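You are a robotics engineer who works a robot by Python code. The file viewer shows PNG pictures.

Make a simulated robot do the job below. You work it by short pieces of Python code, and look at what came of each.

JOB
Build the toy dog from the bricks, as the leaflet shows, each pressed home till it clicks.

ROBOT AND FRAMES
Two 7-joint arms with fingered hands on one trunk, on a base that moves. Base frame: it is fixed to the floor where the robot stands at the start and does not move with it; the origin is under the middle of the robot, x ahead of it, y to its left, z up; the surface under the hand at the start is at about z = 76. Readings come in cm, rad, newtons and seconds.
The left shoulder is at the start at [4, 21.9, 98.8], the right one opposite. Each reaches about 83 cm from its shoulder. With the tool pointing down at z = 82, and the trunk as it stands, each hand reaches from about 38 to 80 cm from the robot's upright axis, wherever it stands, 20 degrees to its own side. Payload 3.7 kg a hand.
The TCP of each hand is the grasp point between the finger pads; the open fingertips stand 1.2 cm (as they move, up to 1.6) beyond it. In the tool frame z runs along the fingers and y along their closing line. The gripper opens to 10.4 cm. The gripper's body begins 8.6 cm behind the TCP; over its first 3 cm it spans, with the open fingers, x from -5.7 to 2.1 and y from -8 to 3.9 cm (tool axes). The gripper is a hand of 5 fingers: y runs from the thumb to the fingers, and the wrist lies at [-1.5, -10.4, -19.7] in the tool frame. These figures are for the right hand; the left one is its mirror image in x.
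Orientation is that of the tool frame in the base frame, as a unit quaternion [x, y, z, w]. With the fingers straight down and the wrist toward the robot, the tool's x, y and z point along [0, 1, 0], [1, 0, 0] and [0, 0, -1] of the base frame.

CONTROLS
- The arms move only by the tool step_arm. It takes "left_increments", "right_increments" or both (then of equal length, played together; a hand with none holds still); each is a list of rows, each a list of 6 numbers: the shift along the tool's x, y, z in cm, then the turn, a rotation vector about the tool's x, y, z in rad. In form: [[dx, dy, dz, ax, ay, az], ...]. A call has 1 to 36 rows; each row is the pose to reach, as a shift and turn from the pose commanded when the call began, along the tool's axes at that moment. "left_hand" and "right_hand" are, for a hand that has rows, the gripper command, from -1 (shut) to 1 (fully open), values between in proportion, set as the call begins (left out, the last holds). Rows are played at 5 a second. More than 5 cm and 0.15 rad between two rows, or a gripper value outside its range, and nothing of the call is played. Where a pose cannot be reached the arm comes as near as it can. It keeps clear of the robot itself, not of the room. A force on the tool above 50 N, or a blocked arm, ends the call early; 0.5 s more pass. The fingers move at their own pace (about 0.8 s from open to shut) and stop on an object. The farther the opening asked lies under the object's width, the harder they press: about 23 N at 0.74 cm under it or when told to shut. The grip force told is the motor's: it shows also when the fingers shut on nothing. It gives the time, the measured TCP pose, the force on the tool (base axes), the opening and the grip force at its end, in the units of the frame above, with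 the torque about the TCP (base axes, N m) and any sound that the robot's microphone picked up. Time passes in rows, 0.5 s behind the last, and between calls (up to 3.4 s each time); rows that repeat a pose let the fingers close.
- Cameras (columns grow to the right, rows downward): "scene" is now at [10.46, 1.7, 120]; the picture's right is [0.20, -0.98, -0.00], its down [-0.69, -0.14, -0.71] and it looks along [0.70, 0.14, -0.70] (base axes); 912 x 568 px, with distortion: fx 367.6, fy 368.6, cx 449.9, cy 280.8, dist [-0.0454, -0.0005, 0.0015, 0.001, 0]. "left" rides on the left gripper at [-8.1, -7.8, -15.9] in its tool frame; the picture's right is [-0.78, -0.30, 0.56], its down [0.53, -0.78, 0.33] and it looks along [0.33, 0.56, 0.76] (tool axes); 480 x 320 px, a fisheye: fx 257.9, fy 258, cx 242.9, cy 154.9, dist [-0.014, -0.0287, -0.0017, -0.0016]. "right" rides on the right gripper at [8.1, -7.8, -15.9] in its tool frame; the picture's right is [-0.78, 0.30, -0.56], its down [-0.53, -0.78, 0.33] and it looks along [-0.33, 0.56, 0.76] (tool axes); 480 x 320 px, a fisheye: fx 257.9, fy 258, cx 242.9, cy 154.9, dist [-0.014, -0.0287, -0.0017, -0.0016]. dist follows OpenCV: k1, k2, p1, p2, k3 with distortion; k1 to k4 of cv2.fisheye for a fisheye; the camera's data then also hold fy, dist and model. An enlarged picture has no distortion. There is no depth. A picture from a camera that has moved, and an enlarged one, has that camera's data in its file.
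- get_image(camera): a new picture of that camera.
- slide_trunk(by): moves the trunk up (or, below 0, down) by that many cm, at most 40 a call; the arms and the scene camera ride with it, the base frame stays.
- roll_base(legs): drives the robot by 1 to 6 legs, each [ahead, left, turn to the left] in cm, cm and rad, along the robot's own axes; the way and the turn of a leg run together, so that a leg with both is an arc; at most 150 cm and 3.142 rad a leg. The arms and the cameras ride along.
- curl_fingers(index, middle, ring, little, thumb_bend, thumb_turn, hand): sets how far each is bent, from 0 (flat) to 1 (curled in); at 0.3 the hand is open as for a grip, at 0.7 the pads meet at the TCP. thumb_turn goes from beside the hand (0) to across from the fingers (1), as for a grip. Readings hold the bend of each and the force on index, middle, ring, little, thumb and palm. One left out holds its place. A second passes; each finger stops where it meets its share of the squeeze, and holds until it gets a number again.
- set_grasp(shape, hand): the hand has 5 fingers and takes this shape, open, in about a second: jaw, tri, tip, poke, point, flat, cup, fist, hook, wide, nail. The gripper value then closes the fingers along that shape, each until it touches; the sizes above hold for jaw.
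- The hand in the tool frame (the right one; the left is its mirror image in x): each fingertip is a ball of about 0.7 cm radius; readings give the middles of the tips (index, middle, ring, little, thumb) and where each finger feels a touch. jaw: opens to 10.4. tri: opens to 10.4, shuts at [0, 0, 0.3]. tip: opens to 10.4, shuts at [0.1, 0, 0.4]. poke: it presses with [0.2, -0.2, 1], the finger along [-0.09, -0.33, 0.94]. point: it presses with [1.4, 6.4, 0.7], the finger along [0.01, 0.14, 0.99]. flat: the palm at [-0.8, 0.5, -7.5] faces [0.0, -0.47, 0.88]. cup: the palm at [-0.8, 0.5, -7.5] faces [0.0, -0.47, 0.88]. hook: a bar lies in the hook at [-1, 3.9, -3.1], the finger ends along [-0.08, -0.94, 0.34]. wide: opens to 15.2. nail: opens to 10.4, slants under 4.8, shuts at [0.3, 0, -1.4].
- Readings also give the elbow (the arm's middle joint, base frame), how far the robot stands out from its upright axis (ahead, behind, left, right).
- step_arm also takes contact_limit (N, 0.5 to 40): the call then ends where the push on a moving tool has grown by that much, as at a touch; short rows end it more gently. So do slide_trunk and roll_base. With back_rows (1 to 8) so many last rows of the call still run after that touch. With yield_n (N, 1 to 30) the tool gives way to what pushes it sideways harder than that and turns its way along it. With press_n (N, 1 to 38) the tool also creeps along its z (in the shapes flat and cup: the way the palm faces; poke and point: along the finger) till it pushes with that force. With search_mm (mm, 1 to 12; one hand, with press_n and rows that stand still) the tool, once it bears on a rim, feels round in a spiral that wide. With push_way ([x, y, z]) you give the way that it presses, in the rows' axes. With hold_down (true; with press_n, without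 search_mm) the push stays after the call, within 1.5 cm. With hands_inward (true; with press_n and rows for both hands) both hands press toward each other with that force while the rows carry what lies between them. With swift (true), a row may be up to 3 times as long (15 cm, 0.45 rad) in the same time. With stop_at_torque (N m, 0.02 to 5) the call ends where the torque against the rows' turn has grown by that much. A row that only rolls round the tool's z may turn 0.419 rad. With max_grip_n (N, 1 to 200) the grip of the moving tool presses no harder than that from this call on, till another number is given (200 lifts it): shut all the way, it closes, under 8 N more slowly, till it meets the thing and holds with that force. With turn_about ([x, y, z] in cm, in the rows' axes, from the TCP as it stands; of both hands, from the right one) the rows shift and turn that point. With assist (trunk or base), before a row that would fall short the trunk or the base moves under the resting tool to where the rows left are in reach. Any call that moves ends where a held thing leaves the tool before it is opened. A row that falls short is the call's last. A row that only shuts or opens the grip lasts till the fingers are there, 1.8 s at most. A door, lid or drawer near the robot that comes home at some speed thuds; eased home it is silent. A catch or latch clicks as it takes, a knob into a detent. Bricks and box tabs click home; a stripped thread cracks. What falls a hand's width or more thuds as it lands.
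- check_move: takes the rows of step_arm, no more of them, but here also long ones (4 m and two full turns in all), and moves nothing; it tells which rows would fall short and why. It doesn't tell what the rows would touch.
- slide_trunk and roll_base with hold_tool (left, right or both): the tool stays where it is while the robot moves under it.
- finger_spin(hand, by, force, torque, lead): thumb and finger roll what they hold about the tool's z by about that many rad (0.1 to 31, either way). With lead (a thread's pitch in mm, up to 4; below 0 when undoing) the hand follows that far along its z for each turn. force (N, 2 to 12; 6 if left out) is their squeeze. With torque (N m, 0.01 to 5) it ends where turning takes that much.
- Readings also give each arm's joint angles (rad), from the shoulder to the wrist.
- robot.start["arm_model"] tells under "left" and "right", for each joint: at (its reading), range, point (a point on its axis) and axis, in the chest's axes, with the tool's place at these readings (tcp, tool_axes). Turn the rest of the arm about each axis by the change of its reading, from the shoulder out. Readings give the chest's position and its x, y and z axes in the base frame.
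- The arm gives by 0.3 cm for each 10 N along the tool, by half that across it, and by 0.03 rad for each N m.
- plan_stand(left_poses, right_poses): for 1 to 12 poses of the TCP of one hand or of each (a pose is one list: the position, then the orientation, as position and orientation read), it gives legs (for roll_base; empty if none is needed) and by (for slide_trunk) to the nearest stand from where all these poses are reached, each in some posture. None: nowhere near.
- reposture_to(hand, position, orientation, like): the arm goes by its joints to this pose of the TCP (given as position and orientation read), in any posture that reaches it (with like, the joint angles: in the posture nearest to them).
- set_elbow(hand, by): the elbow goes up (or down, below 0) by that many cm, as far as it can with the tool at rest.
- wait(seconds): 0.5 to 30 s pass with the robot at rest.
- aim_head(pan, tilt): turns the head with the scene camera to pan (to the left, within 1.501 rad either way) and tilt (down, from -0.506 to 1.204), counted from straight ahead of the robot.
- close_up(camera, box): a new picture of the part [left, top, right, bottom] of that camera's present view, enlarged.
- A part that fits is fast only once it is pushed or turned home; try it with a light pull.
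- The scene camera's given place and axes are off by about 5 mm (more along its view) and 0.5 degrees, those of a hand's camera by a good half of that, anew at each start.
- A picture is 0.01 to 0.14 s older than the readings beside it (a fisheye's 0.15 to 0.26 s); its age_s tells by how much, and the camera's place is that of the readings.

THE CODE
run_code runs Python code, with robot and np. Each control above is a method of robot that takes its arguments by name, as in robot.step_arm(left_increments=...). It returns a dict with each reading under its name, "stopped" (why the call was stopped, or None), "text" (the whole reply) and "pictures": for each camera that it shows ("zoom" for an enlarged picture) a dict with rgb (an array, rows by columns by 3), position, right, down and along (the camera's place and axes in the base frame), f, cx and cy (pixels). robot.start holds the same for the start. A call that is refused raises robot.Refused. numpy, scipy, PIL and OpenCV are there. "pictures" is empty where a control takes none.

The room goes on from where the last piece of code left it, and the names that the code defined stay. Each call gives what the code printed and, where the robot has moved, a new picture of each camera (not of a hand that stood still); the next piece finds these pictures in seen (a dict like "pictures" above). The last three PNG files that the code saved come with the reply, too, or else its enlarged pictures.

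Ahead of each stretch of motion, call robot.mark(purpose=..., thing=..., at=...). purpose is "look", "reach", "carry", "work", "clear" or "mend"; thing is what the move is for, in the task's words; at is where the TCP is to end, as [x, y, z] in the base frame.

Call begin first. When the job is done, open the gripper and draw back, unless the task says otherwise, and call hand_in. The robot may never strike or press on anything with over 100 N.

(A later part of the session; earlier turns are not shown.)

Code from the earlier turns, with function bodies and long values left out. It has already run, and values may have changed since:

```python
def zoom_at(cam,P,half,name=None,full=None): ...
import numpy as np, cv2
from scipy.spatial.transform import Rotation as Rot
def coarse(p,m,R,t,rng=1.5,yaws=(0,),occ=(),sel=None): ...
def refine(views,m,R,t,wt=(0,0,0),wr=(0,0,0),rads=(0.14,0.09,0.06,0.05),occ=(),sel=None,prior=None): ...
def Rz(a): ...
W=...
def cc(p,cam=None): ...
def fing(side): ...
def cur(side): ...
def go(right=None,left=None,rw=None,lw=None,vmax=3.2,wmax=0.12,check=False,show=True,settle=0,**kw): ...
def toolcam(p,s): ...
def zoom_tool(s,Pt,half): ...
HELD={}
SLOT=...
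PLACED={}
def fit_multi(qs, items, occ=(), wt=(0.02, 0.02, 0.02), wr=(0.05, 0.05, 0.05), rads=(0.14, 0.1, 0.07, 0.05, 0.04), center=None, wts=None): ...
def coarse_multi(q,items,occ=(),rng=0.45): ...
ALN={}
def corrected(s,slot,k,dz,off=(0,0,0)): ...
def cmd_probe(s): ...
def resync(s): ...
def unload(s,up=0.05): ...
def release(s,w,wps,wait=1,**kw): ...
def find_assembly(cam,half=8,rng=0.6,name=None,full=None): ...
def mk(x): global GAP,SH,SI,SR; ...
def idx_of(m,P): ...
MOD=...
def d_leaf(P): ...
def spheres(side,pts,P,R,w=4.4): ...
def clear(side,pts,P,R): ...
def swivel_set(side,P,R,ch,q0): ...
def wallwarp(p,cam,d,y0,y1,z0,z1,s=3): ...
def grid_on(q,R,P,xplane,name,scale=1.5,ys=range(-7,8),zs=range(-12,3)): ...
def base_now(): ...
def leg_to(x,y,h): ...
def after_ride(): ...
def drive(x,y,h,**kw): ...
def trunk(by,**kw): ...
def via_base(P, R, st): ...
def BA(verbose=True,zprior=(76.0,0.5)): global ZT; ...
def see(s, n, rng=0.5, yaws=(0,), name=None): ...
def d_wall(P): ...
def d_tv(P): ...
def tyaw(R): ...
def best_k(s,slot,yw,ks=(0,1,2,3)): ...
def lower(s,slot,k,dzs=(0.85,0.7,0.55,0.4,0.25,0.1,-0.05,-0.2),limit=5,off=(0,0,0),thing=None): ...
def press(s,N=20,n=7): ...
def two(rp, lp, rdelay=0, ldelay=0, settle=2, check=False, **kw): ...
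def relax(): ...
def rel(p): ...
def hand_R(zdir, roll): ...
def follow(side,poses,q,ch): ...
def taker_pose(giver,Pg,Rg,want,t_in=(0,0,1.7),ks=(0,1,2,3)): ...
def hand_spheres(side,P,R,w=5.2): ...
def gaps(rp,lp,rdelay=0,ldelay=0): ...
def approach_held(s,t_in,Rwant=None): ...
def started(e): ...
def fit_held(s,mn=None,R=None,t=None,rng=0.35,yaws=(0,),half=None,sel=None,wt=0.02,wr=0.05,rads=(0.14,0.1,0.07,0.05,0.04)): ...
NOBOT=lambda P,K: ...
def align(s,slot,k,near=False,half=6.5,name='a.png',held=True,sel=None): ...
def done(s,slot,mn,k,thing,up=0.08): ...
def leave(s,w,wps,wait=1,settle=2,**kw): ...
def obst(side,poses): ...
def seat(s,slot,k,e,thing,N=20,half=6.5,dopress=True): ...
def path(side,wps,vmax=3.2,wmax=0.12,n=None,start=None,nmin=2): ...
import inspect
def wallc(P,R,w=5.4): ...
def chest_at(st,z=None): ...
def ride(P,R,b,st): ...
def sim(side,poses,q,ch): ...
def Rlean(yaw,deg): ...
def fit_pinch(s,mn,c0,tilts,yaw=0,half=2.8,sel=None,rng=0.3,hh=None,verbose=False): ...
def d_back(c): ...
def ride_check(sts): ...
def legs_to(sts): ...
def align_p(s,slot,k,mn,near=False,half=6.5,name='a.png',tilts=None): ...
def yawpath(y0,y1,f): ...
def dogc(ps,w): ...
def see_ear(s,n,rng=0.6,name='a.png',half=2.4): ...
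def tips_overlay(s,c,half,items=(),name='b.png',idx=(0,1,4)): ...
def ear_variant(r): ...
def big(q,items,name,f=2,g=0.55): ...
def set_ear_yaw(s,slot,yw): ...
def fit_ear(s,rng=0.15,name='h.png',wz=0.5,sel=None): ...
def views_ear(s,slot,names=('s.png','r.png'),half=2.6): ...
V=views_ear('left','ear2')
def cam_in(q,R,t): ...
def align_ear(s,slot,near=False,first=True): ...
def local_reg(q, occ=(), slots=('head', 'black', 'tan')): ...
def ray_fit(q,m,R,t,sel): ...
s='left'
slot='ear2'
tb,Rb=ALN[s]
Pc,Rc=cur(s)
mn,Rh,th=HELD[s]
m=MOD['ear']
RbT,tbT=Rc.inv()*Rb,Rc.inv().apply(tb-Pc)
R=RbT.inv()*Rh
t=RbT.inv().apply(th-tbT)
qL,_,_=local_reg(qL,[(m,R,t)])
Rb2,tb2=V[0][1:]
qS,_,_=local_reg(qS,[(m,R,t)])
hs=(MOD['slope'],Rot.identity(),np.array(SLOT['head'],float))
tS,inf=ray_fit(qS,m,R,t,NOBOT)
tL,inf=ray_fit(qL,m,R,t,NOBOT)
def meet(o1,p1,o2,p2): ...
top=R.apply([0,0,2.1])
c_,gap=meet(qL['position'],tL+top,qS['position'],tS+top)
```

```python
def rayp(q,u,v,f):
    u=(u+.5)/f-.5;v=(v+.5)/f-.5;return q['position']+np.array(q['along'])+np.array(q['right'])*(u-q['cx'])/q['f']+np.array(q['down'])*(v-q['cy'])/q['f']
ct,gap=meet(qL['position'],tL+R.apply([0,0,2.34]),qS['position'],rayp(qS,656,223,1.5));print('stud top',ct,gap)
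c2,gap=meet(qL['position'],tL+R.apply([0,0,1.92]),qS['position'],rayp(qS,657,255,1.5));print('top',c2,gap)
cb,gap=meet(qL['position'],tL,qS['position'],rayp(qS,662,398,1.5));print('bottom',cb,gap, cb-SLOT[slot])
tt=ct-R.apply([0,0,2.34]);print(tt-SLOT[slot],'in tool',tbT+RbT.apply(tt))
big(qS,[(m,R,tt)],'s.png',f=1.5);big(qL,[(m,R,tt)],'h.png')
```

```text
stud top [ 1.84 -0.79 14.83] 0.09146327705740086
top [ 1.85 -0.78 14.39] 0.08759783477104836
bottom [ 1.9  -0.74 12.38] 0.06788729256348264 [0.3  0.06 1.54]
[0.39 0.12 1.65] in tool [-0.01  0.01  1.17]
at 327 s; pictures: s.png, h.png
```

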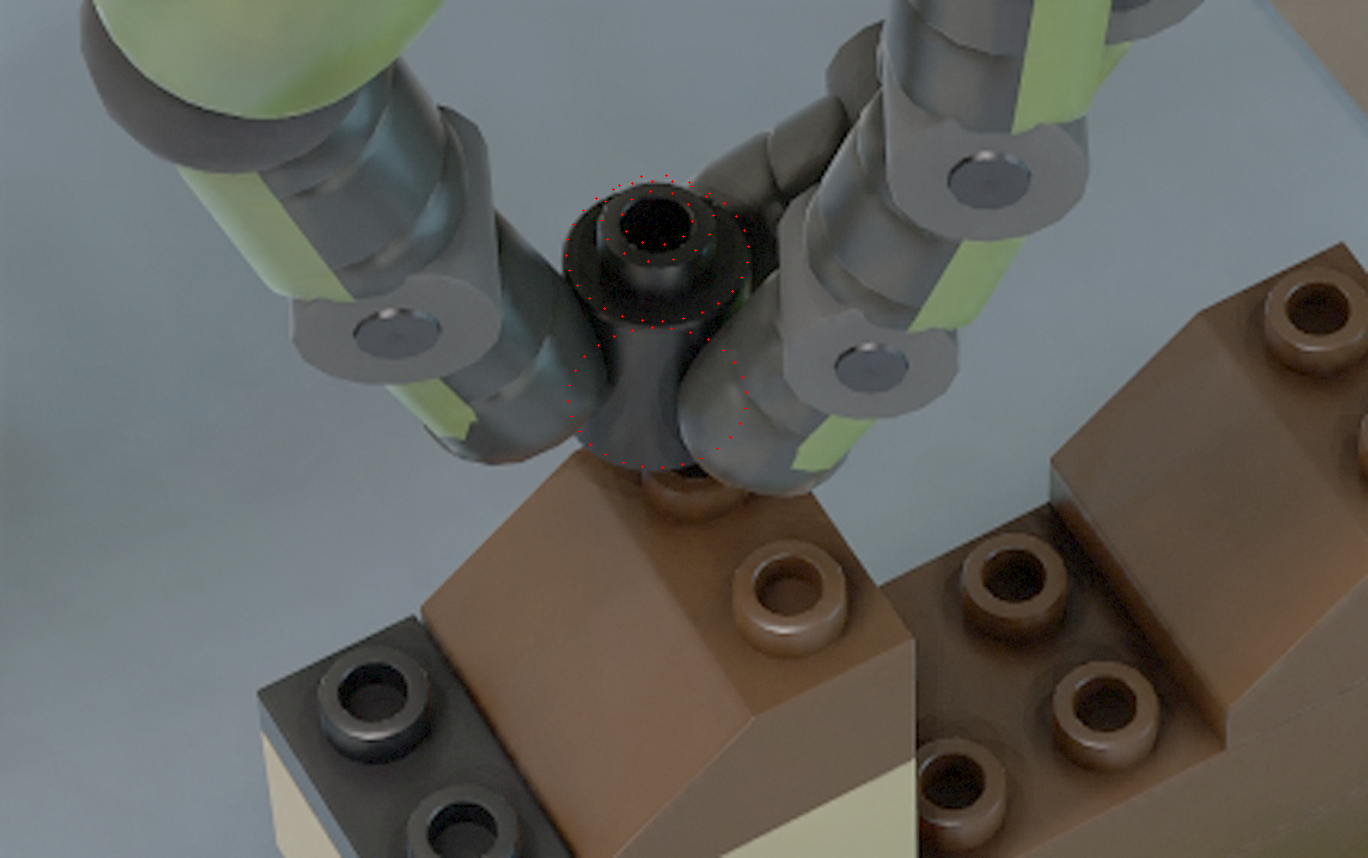

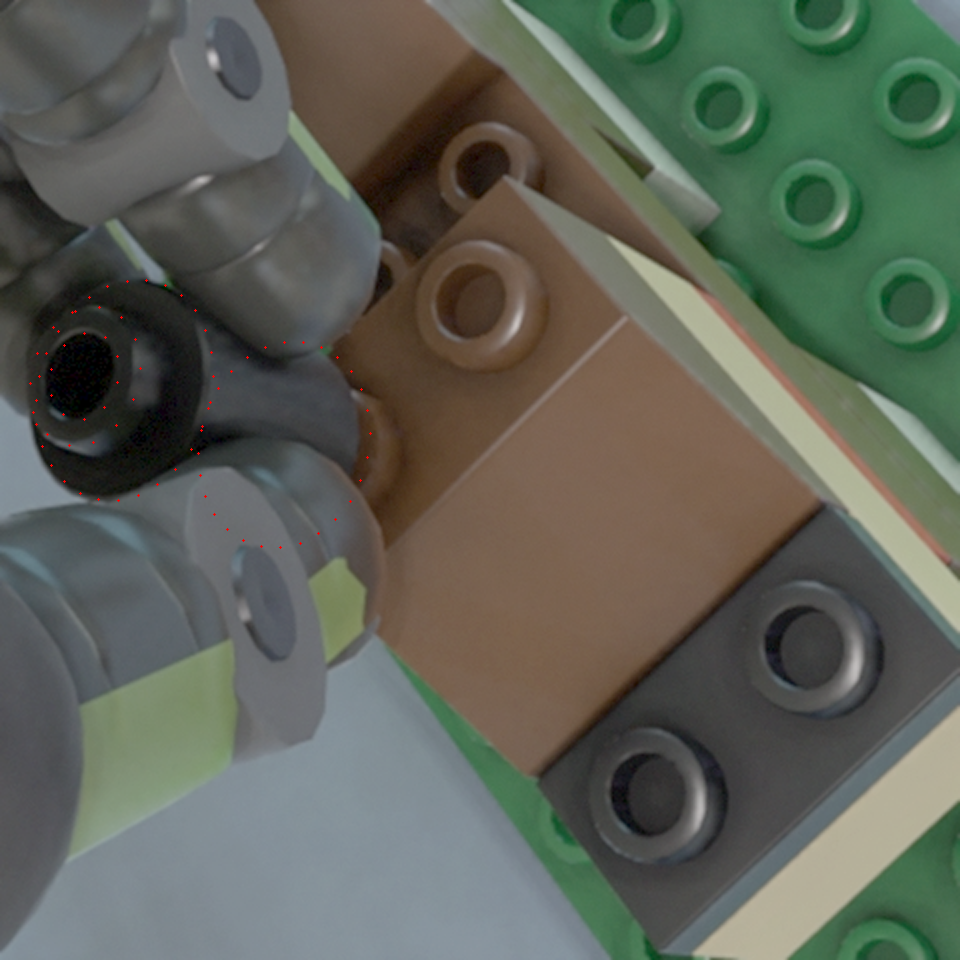

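```python
mn,Rh,th=HELD['left'];HELD['left']=(mn,Rh,np.array([0.13,0.14,1.37]))
P,R=corrected('left','ear2',0,0.72,off=(0.02,0,0));print(np.degrees(tyaw(R)),R.apply([0,0,1]))
go(left=[(P,R)],settle=3);fing('left')
fit_ear('left',wz=1.5);e,er=align('left','ear2',0,held=False)
V=views_ear('left','ear2',names=('s.png',))
```

```text
-103.92466914413033 [ 0.03 -0.03 -1.  ]
stopped: None | t 327.9 | base [11.21, -5.89, -0.62] | chest z 119.89
  > left joints allow a turn about the tool's z of: [2.967, -2.793]
  left [ 52.5  -26.77  89.02] [0.992, -0.122, 0.015, 0.011] F [-0.6, -0.6, 0.5] w 0.78 g 12.1 q [ 1.23  0.76 -1.49  1.84  1.35 -0.82 -0.14]
  tips [[-0.96, 0.69, 0.3], [0.93, 1.07, 0.37], [2.53, -0.52, -6.6], [3.71, -0.57, -7.01], [-0.09, -1.18, 0.12]] forces [4.0, 7.8, 0.0, 0.0, 10.1, 0.0]
ear [0.15 0.15 1.38] axis [ 0.04  0.02 -1.  ] {'n': 58, 'inl': 50, 'med': 0.009523582259849759}
assembly {'n': 1859, 'inl': 1343, 'med': 0.0148} base in world [ 51.74 -28.87  76.1 ] axis [0. 0. 1.] 91.29
brick minus slot (dog frame) [ 0.17 -0.07  0.76] rot deg [ 0.07 -0.2  -0.08]
scene base [ 51.84 -28.61  76.22] 91.16 {'n': 2044, 'inl': 1708, 'med': 0.01}
at 328 s; pictures: scene, left, h.png, a.png, s.png
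```

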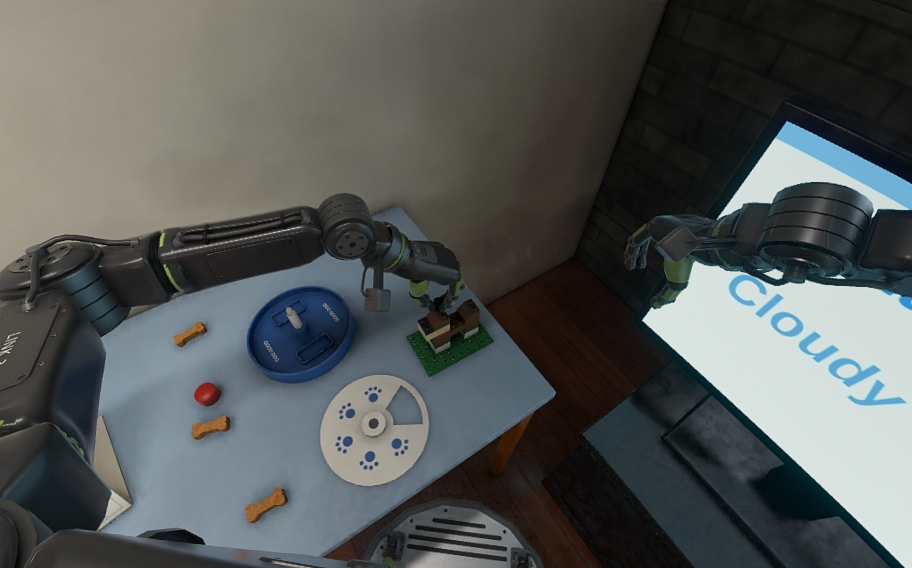

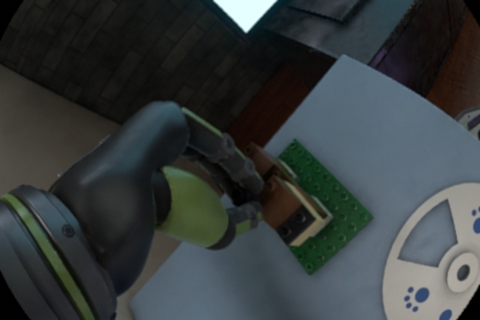

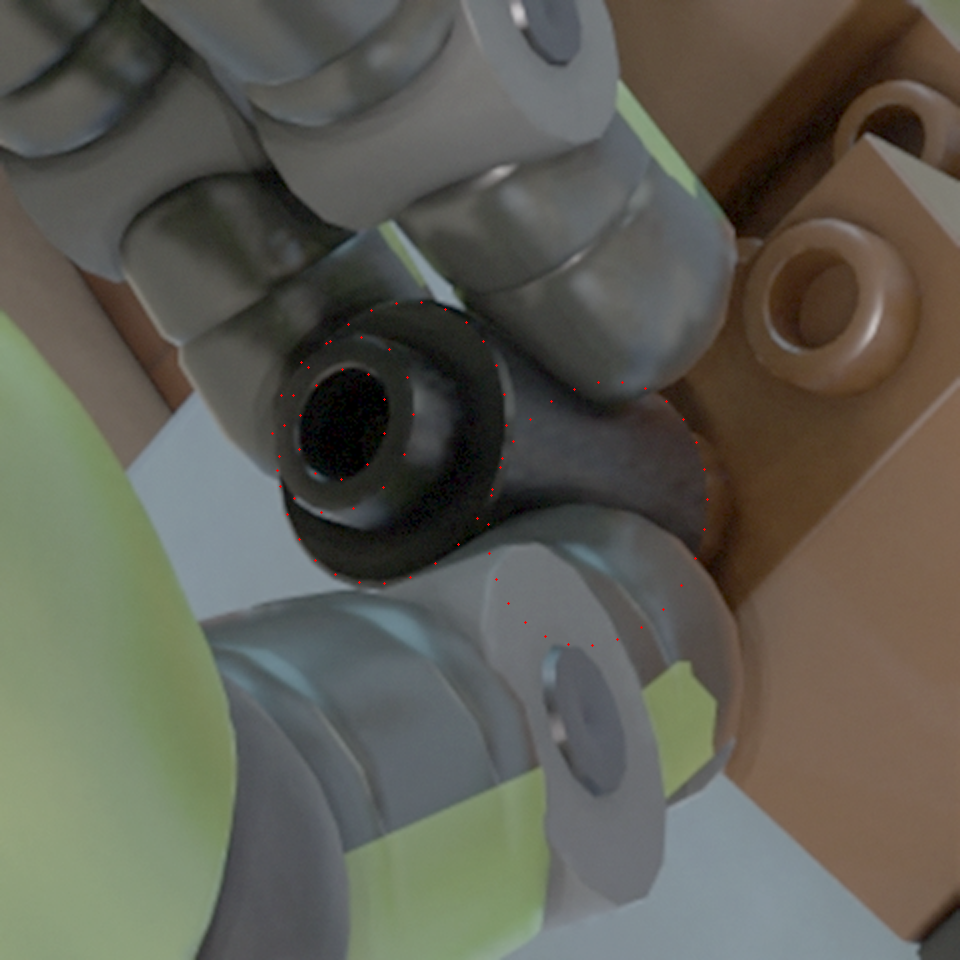

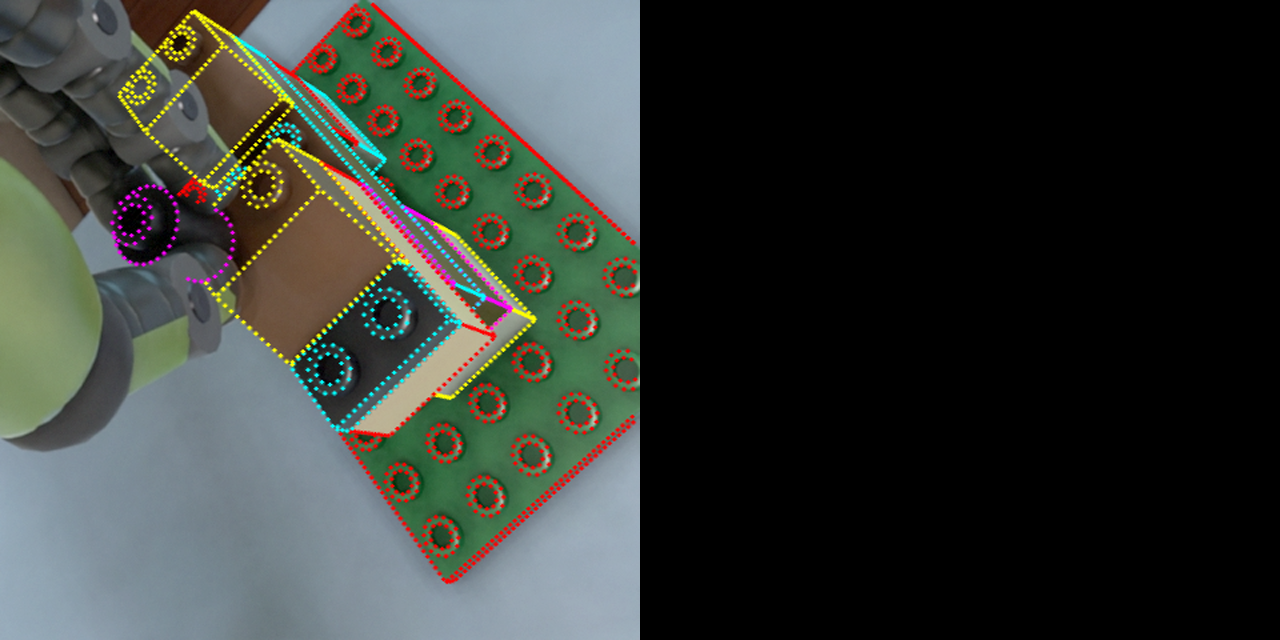

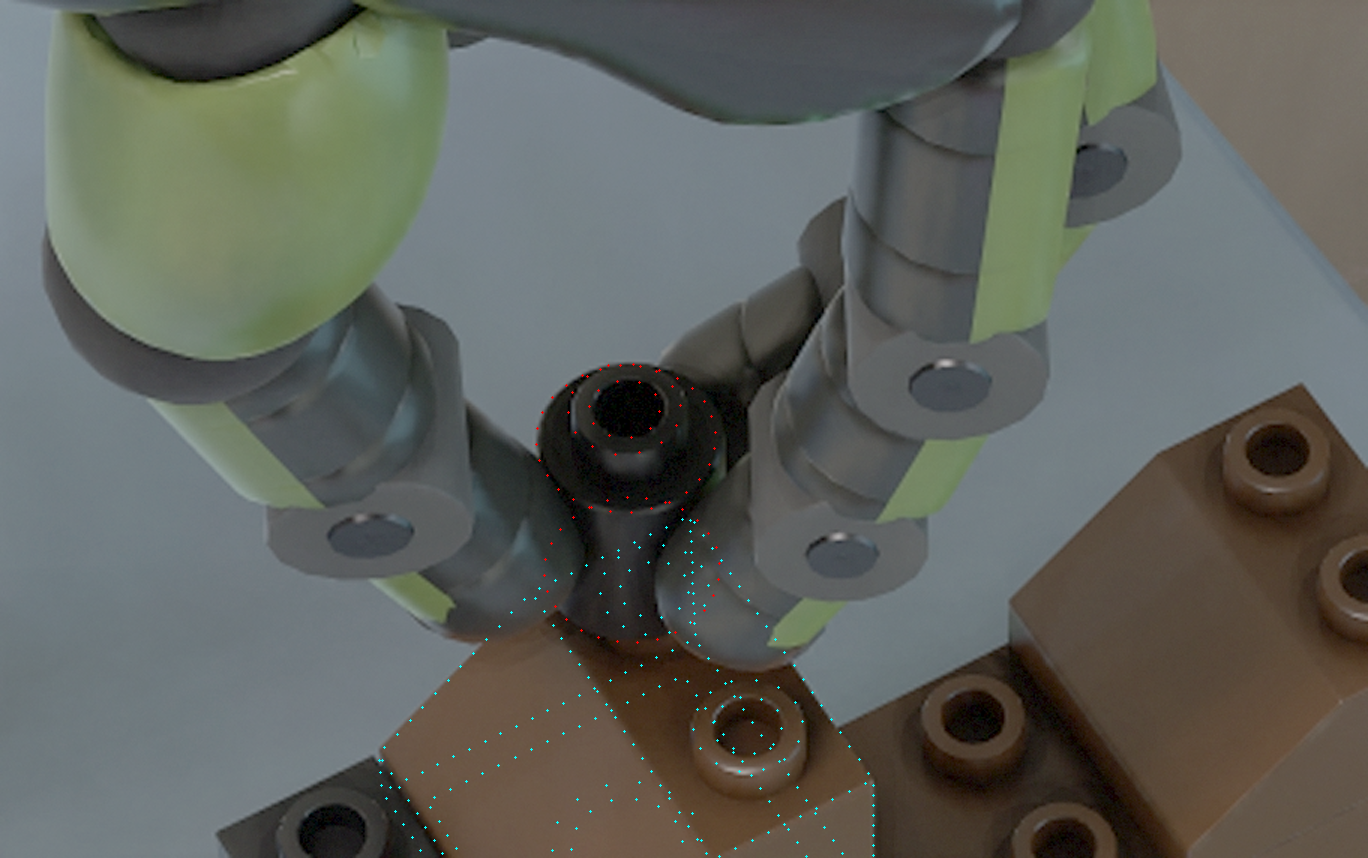

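```python
lower('left','ear2',0,dzs=(0.66,0.58,0.48,0.38,0.28,0.18,0.08,-0.02,-0.12),limit=2.5,off=(0.04,-0.01,0),thing='black round brick (first ear)')
fit_ear('left',wz=1.5);e,er=align('left','ear2',0,held=False)
V=views_ear('left','ear2',names=('s.png',))
```

```text
stopped: stopped in row 7 (left hand): the force on the tool changed by as much as was asked; the commanded pose now lies on the row's line, as far along as the tool got | t 329.8 | base [11.21, -5.89, -0.62] | chest z 119.89
  > left joints allow a turn about the tool's z of: [2.967, -2.793]
  > stopped in row 7 (left hand): the force on the tool changed by as much as was asked; the commanded pose now lies on the row's line, as far along as the tool got
  left [ 52.33 -26.83  88.78] [0.993, -0.118, 0.012, 0.014] F [0.2, 0.1, 1.3] w 0.78 g 12.0 q [ 1.22  0.76 -1.49  1.84  1.33 -0.81 -0.14]
  tips [[-0.93, 0.56, 0.44], [0.93, 1.07, 0.37], [2.53, -0.52, -6.6], [3.71, -0.57, -7.01], [-0.05, -1.39, 0.18]] forces [4.0, 7.9, 0.0, 0.0, 10.2, 0.0]
  torque [0.0, -0.03, 0.01]
ear [0.16 0.14 1.4 ] axis [ 0.04  0.02 -1.  ] {'n': 56, 'inl': 52, 'med': 0.008145659089635271}
assembly {'n': 1853, 'inl': 1341, 'med': 0.0148} base in world [ 51.68 -28.77  76.1 ] axis [ 0.01 -0.    1.  ] 91.19
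brick minus slot (dog frame) [ 0.09 -0.09  0.4 ] rot deg [ 0.68 -0.06  0.38]
scene base [ 51.89 -28.62  76.18] 91.15 {'n': 2054, 'inl': 1752, 'med': 0.01}
at 330 s; pictures: scene, left, h.png, a.png, s.png
```

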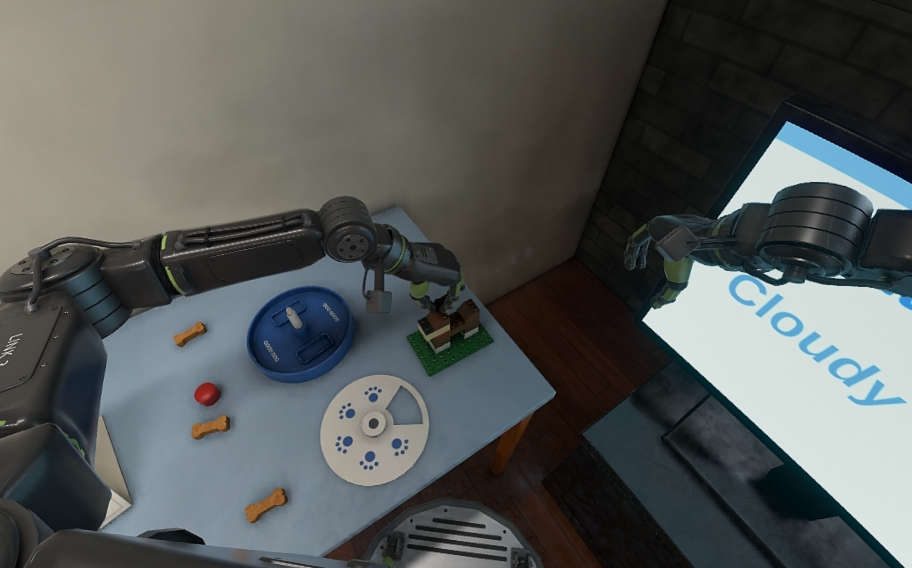

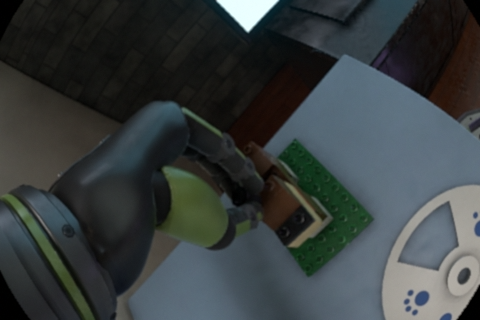

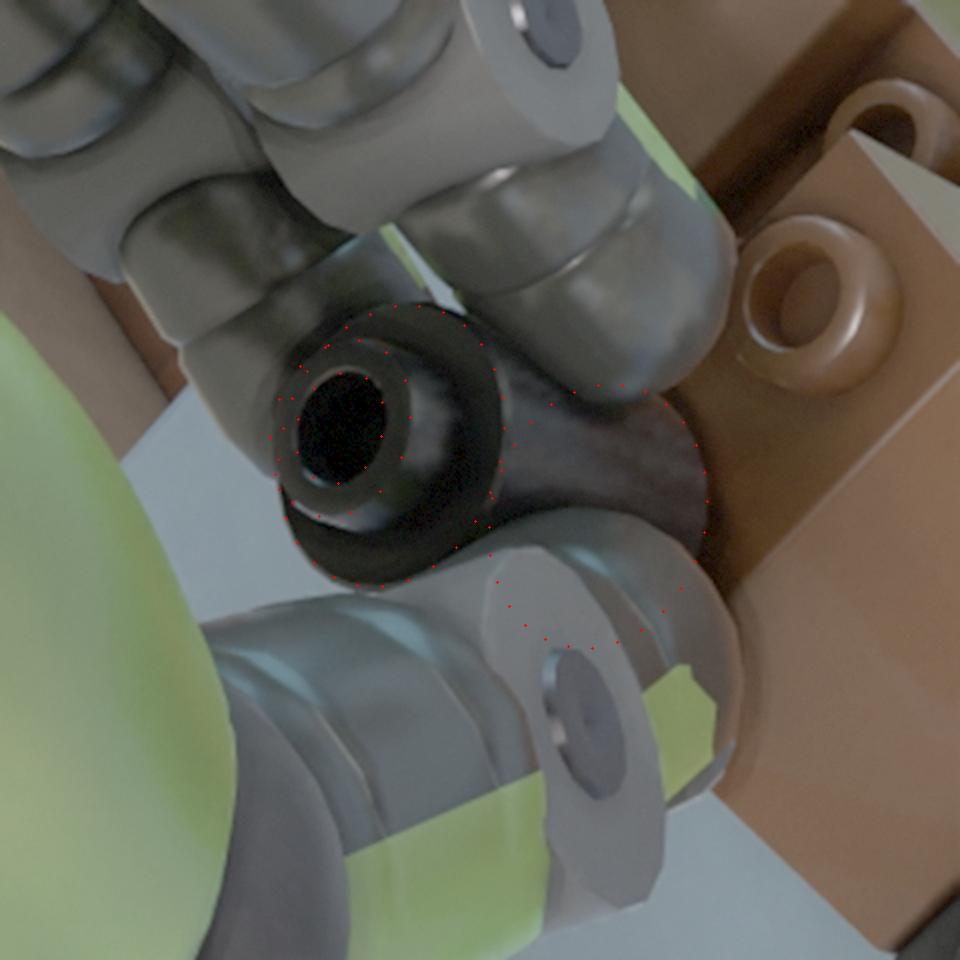

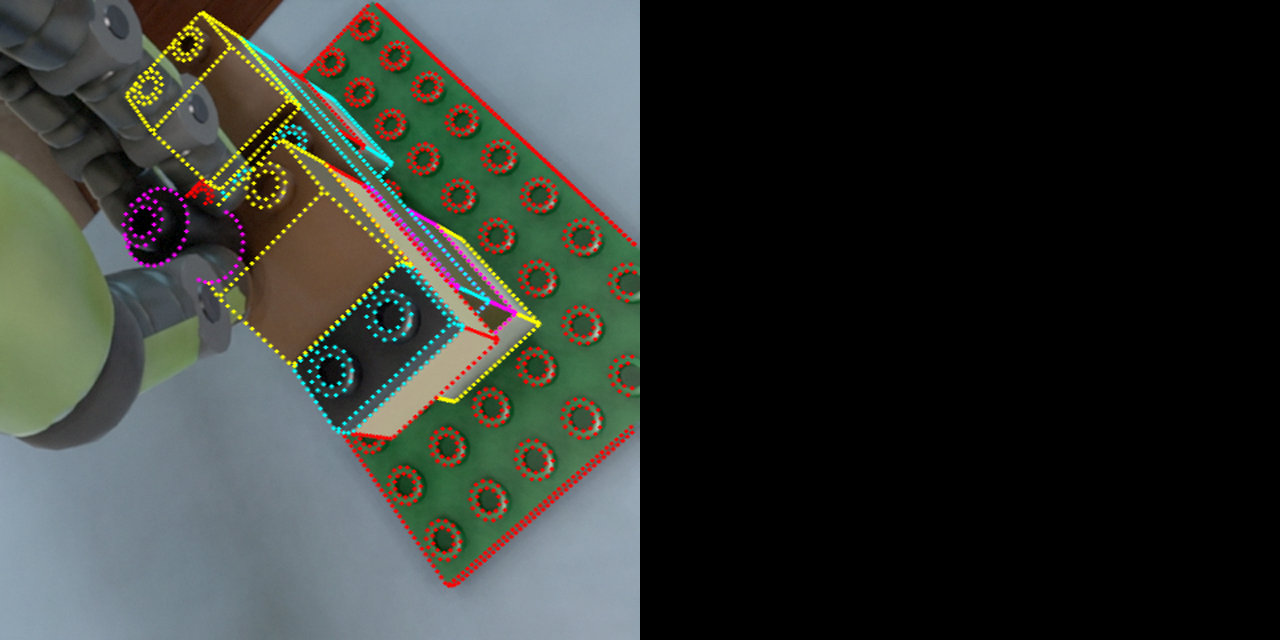

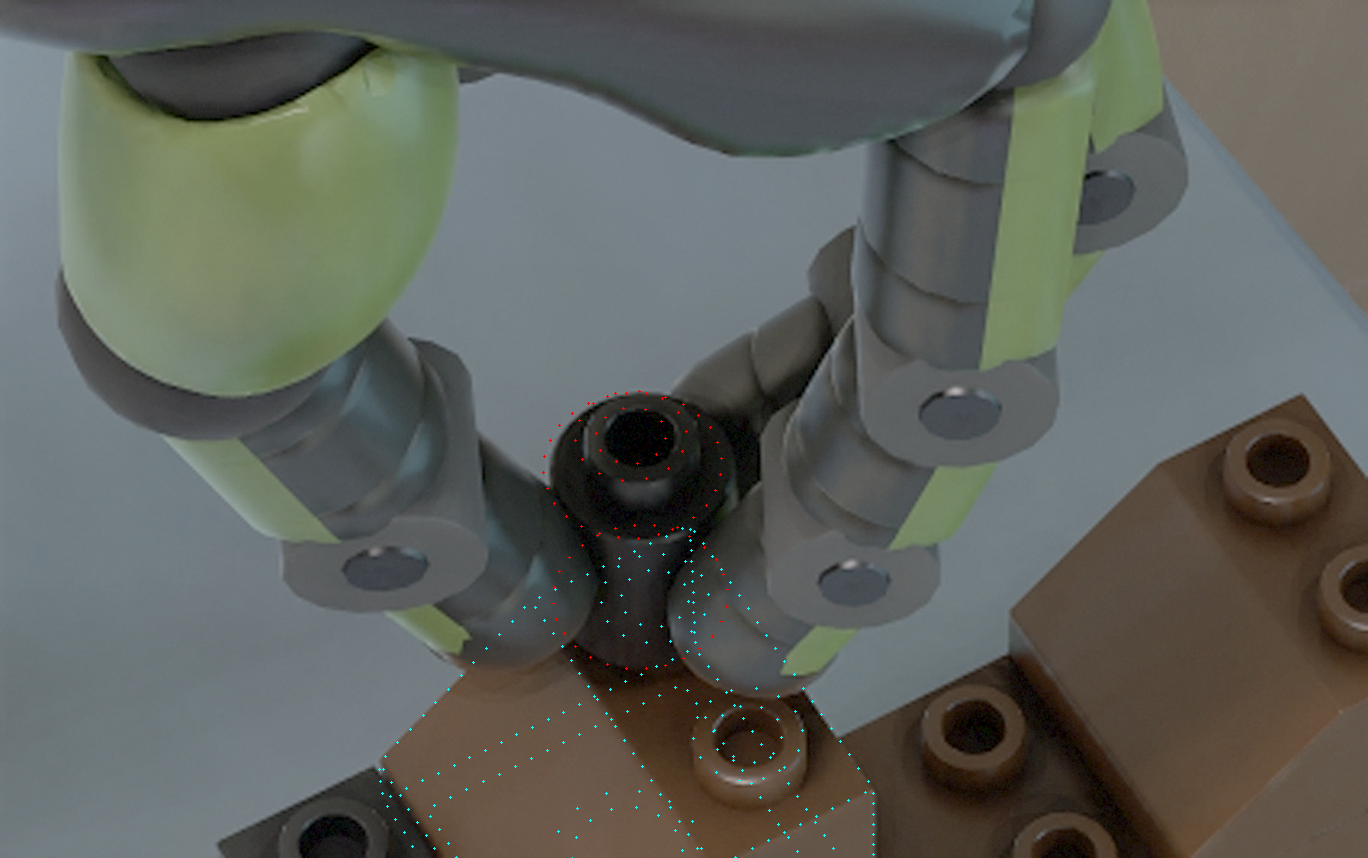

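```python
lower('left','ear2',0,dzs=(0.46,0.44,0.36,0.26,0.16,0.06,-0.04,-0.14),limit=2.5,off=(0.035,0.01,0))
fit_ear('left',wz=1.5);e,er=align('left','ear2',0,held=False)
V=views_ear('left','ear2',names=('s.png',))
```

```text
stopped: stopped in row 7 (left hand): the force on the tool changed by as much as was asked; the commanded pose now lies on the row's line, as far along as the tool got | t 331.7 | base [11.21, -5.89, -0.62] | chest z 119.89
  > left joints allow a turn about the tool's z of: [2.967, -2.793]
  > stopped in row 7 (left hand): the force on the tool changed by as much as was asked; the commanded pose now lies on the row's line, as far along as the tool got
  left [ 52.43 -27.01  88.58] [0.992, -0.123, 0.021, 0.013] F [-0.3, -1.0, 0.0] w 0.75 g 12.3 q [ 1.22  0.75 -1.49  1.84  1.31 -0.81 -0.13]
  tips [[-0.92, 0.57, 0.32], [0.94, 1.03, 0.31], [2.53, -0.52, -6.6], [3.71, -0.57, -7.01], [0.03, -1.36, 0.34]] forces [4.4, 7.9, 0.0, 0.0, 10.3, 0.1]
  torque [0.01, -0.01, 0.01]
ear [0.22 0.17 1.39] axis [ 0.02  0.02 -1.  ] {'n': 57, 'inl': 50, 'med': 0.010721093134917998}
assembly {'n': 1869, 'inl': 1310, 'med': 0.0154} base in world [ 51.77 -28.8   76.09] axis [0. 0. 1.] 91.07
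brick minus slot (dog frame) [-0.    0.02  0.27] rot deg [-1.5   0.42 -0.05]
scene base [ 51.9  -28.59  76.22] 91.07 {'n': 2052, 'inl': 1742, 'med': 0.0099}
at 332 s; pictures: scene, h.png, a.png, s.png
```

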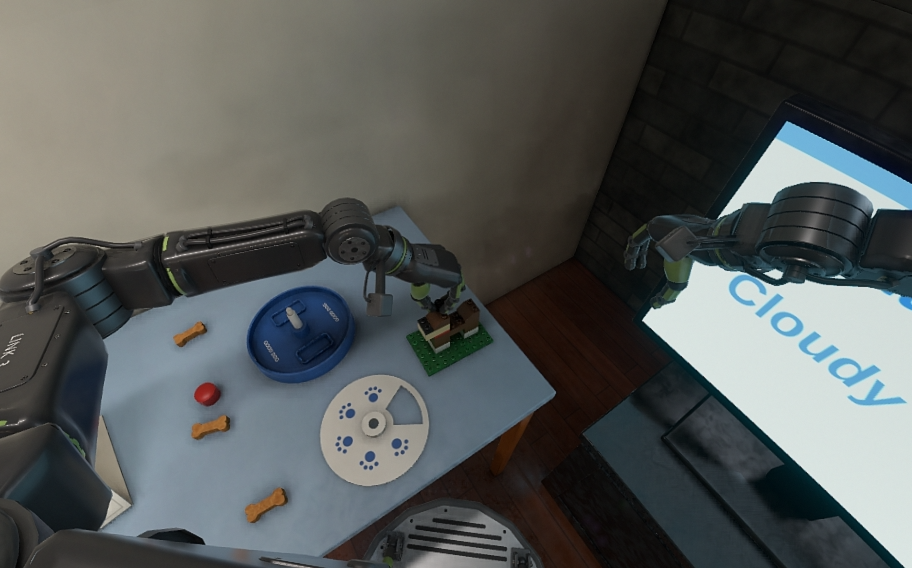

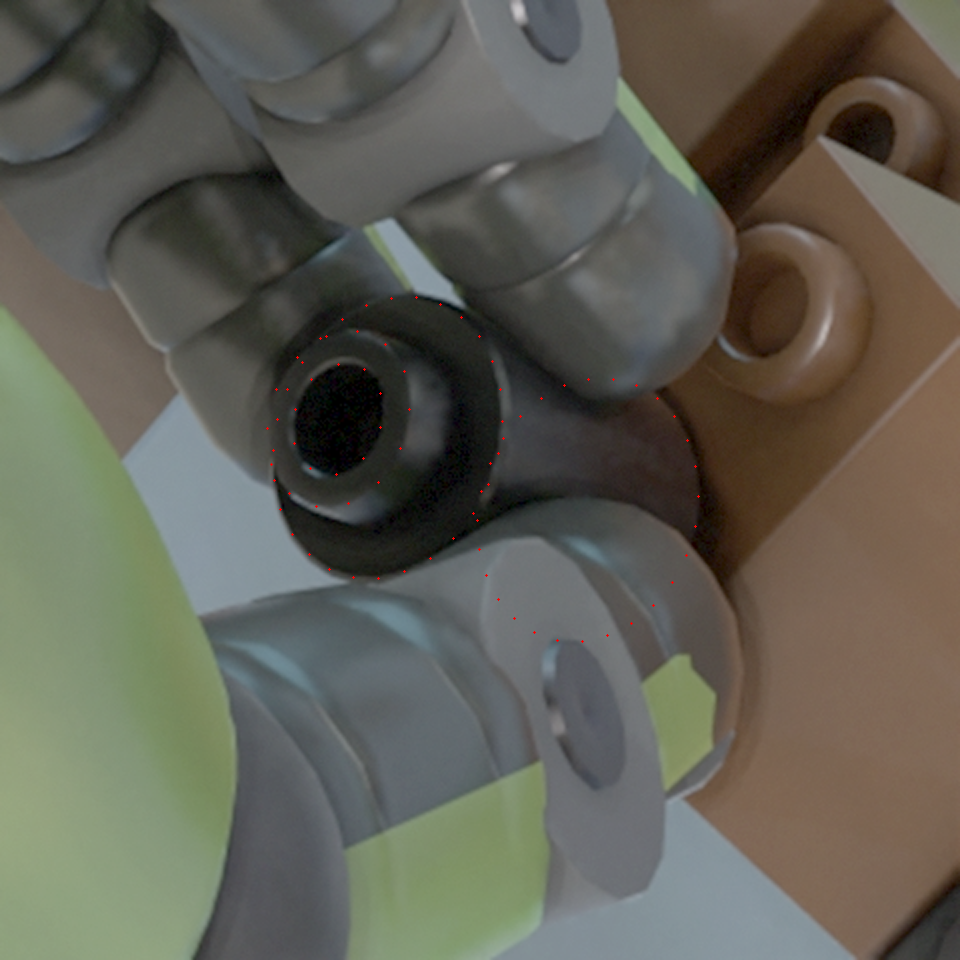

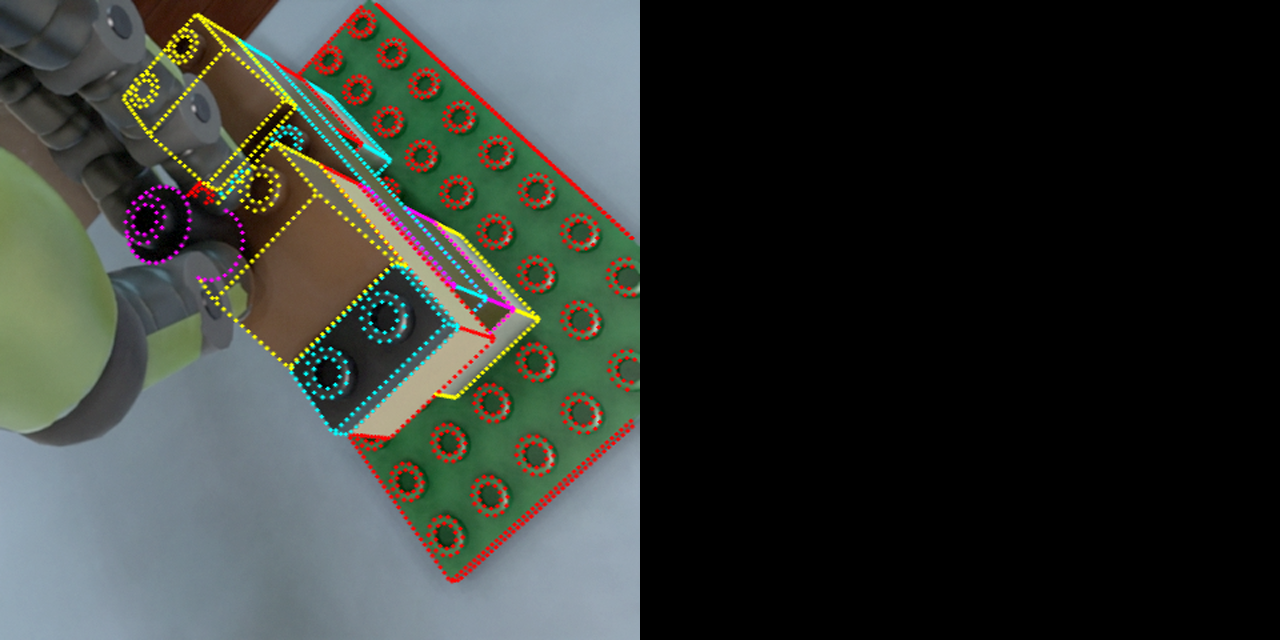

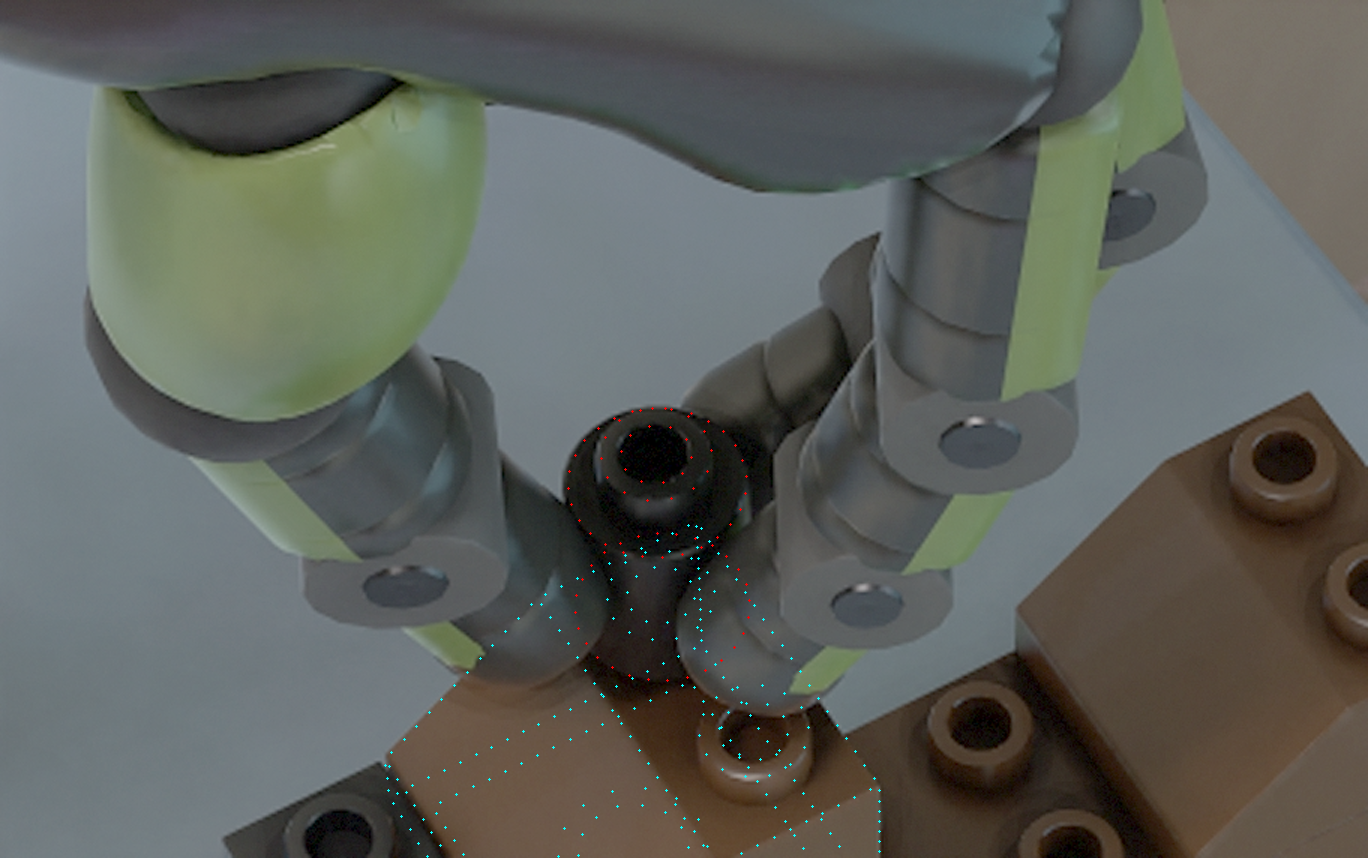

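```python
press('left',8,7)
fit_ear('left',wz=0.4);e,er=align('left','ear2',0,held=False)
V=views_ear('left','ear2',names=('s.png',))
```

```text
stopped: None | t 333.3 | base [11.21, -5.89, -0.62] | chest z 119.96
  > left joints allow a turn about the tool's z of: [2.967, -2.793]
  left [ 52.46 -26.91  88.37] [0.992, -0.122, 0.019, 0.015] F [-0.3, 1.6, 7.1] w 0.72 g 12.0 q [ 1.21  0.75 -1.49  1.83  1.31 -0.81 -0.14]
  tips [[-0.86, 0.49, 0.29], [0.94, 1.03, 0.31], [2.53, -0.52, -6.6], [3.71, -0.57, -7.01], [0.03, -1.36, 0.34]] forces [8.2, 7.3, 0.0, 0.0, 11.7, 0.1]
  mean [-0.7, 1.27, 5.85] torque [0.0, 0.04, 0.01]
ear [0.24 0.16 1.41] axis [ 0.05 -0.01 -1.  ] {'n': 53, 'inl': 45, 'med': 0.008531961955804851}
assembly {'n': 1857, 'inl': 1314, 'med': 0.0151} base in world [ 51.85 -28.71  76.07] axis [ 0.01 -0.    1.  ] 90.85
brick minus slot (dog frame) [-0.06  0.01  0.07] rot deg [0.41 1.77 0.2 ]
scene base [ 51.99 -28.61  76.17] 90.86 {'n': 2039, 'inl': 1743, 'med': 0.0101}
at 333 s; pictures: scene, h.png, a.png, s.png
```

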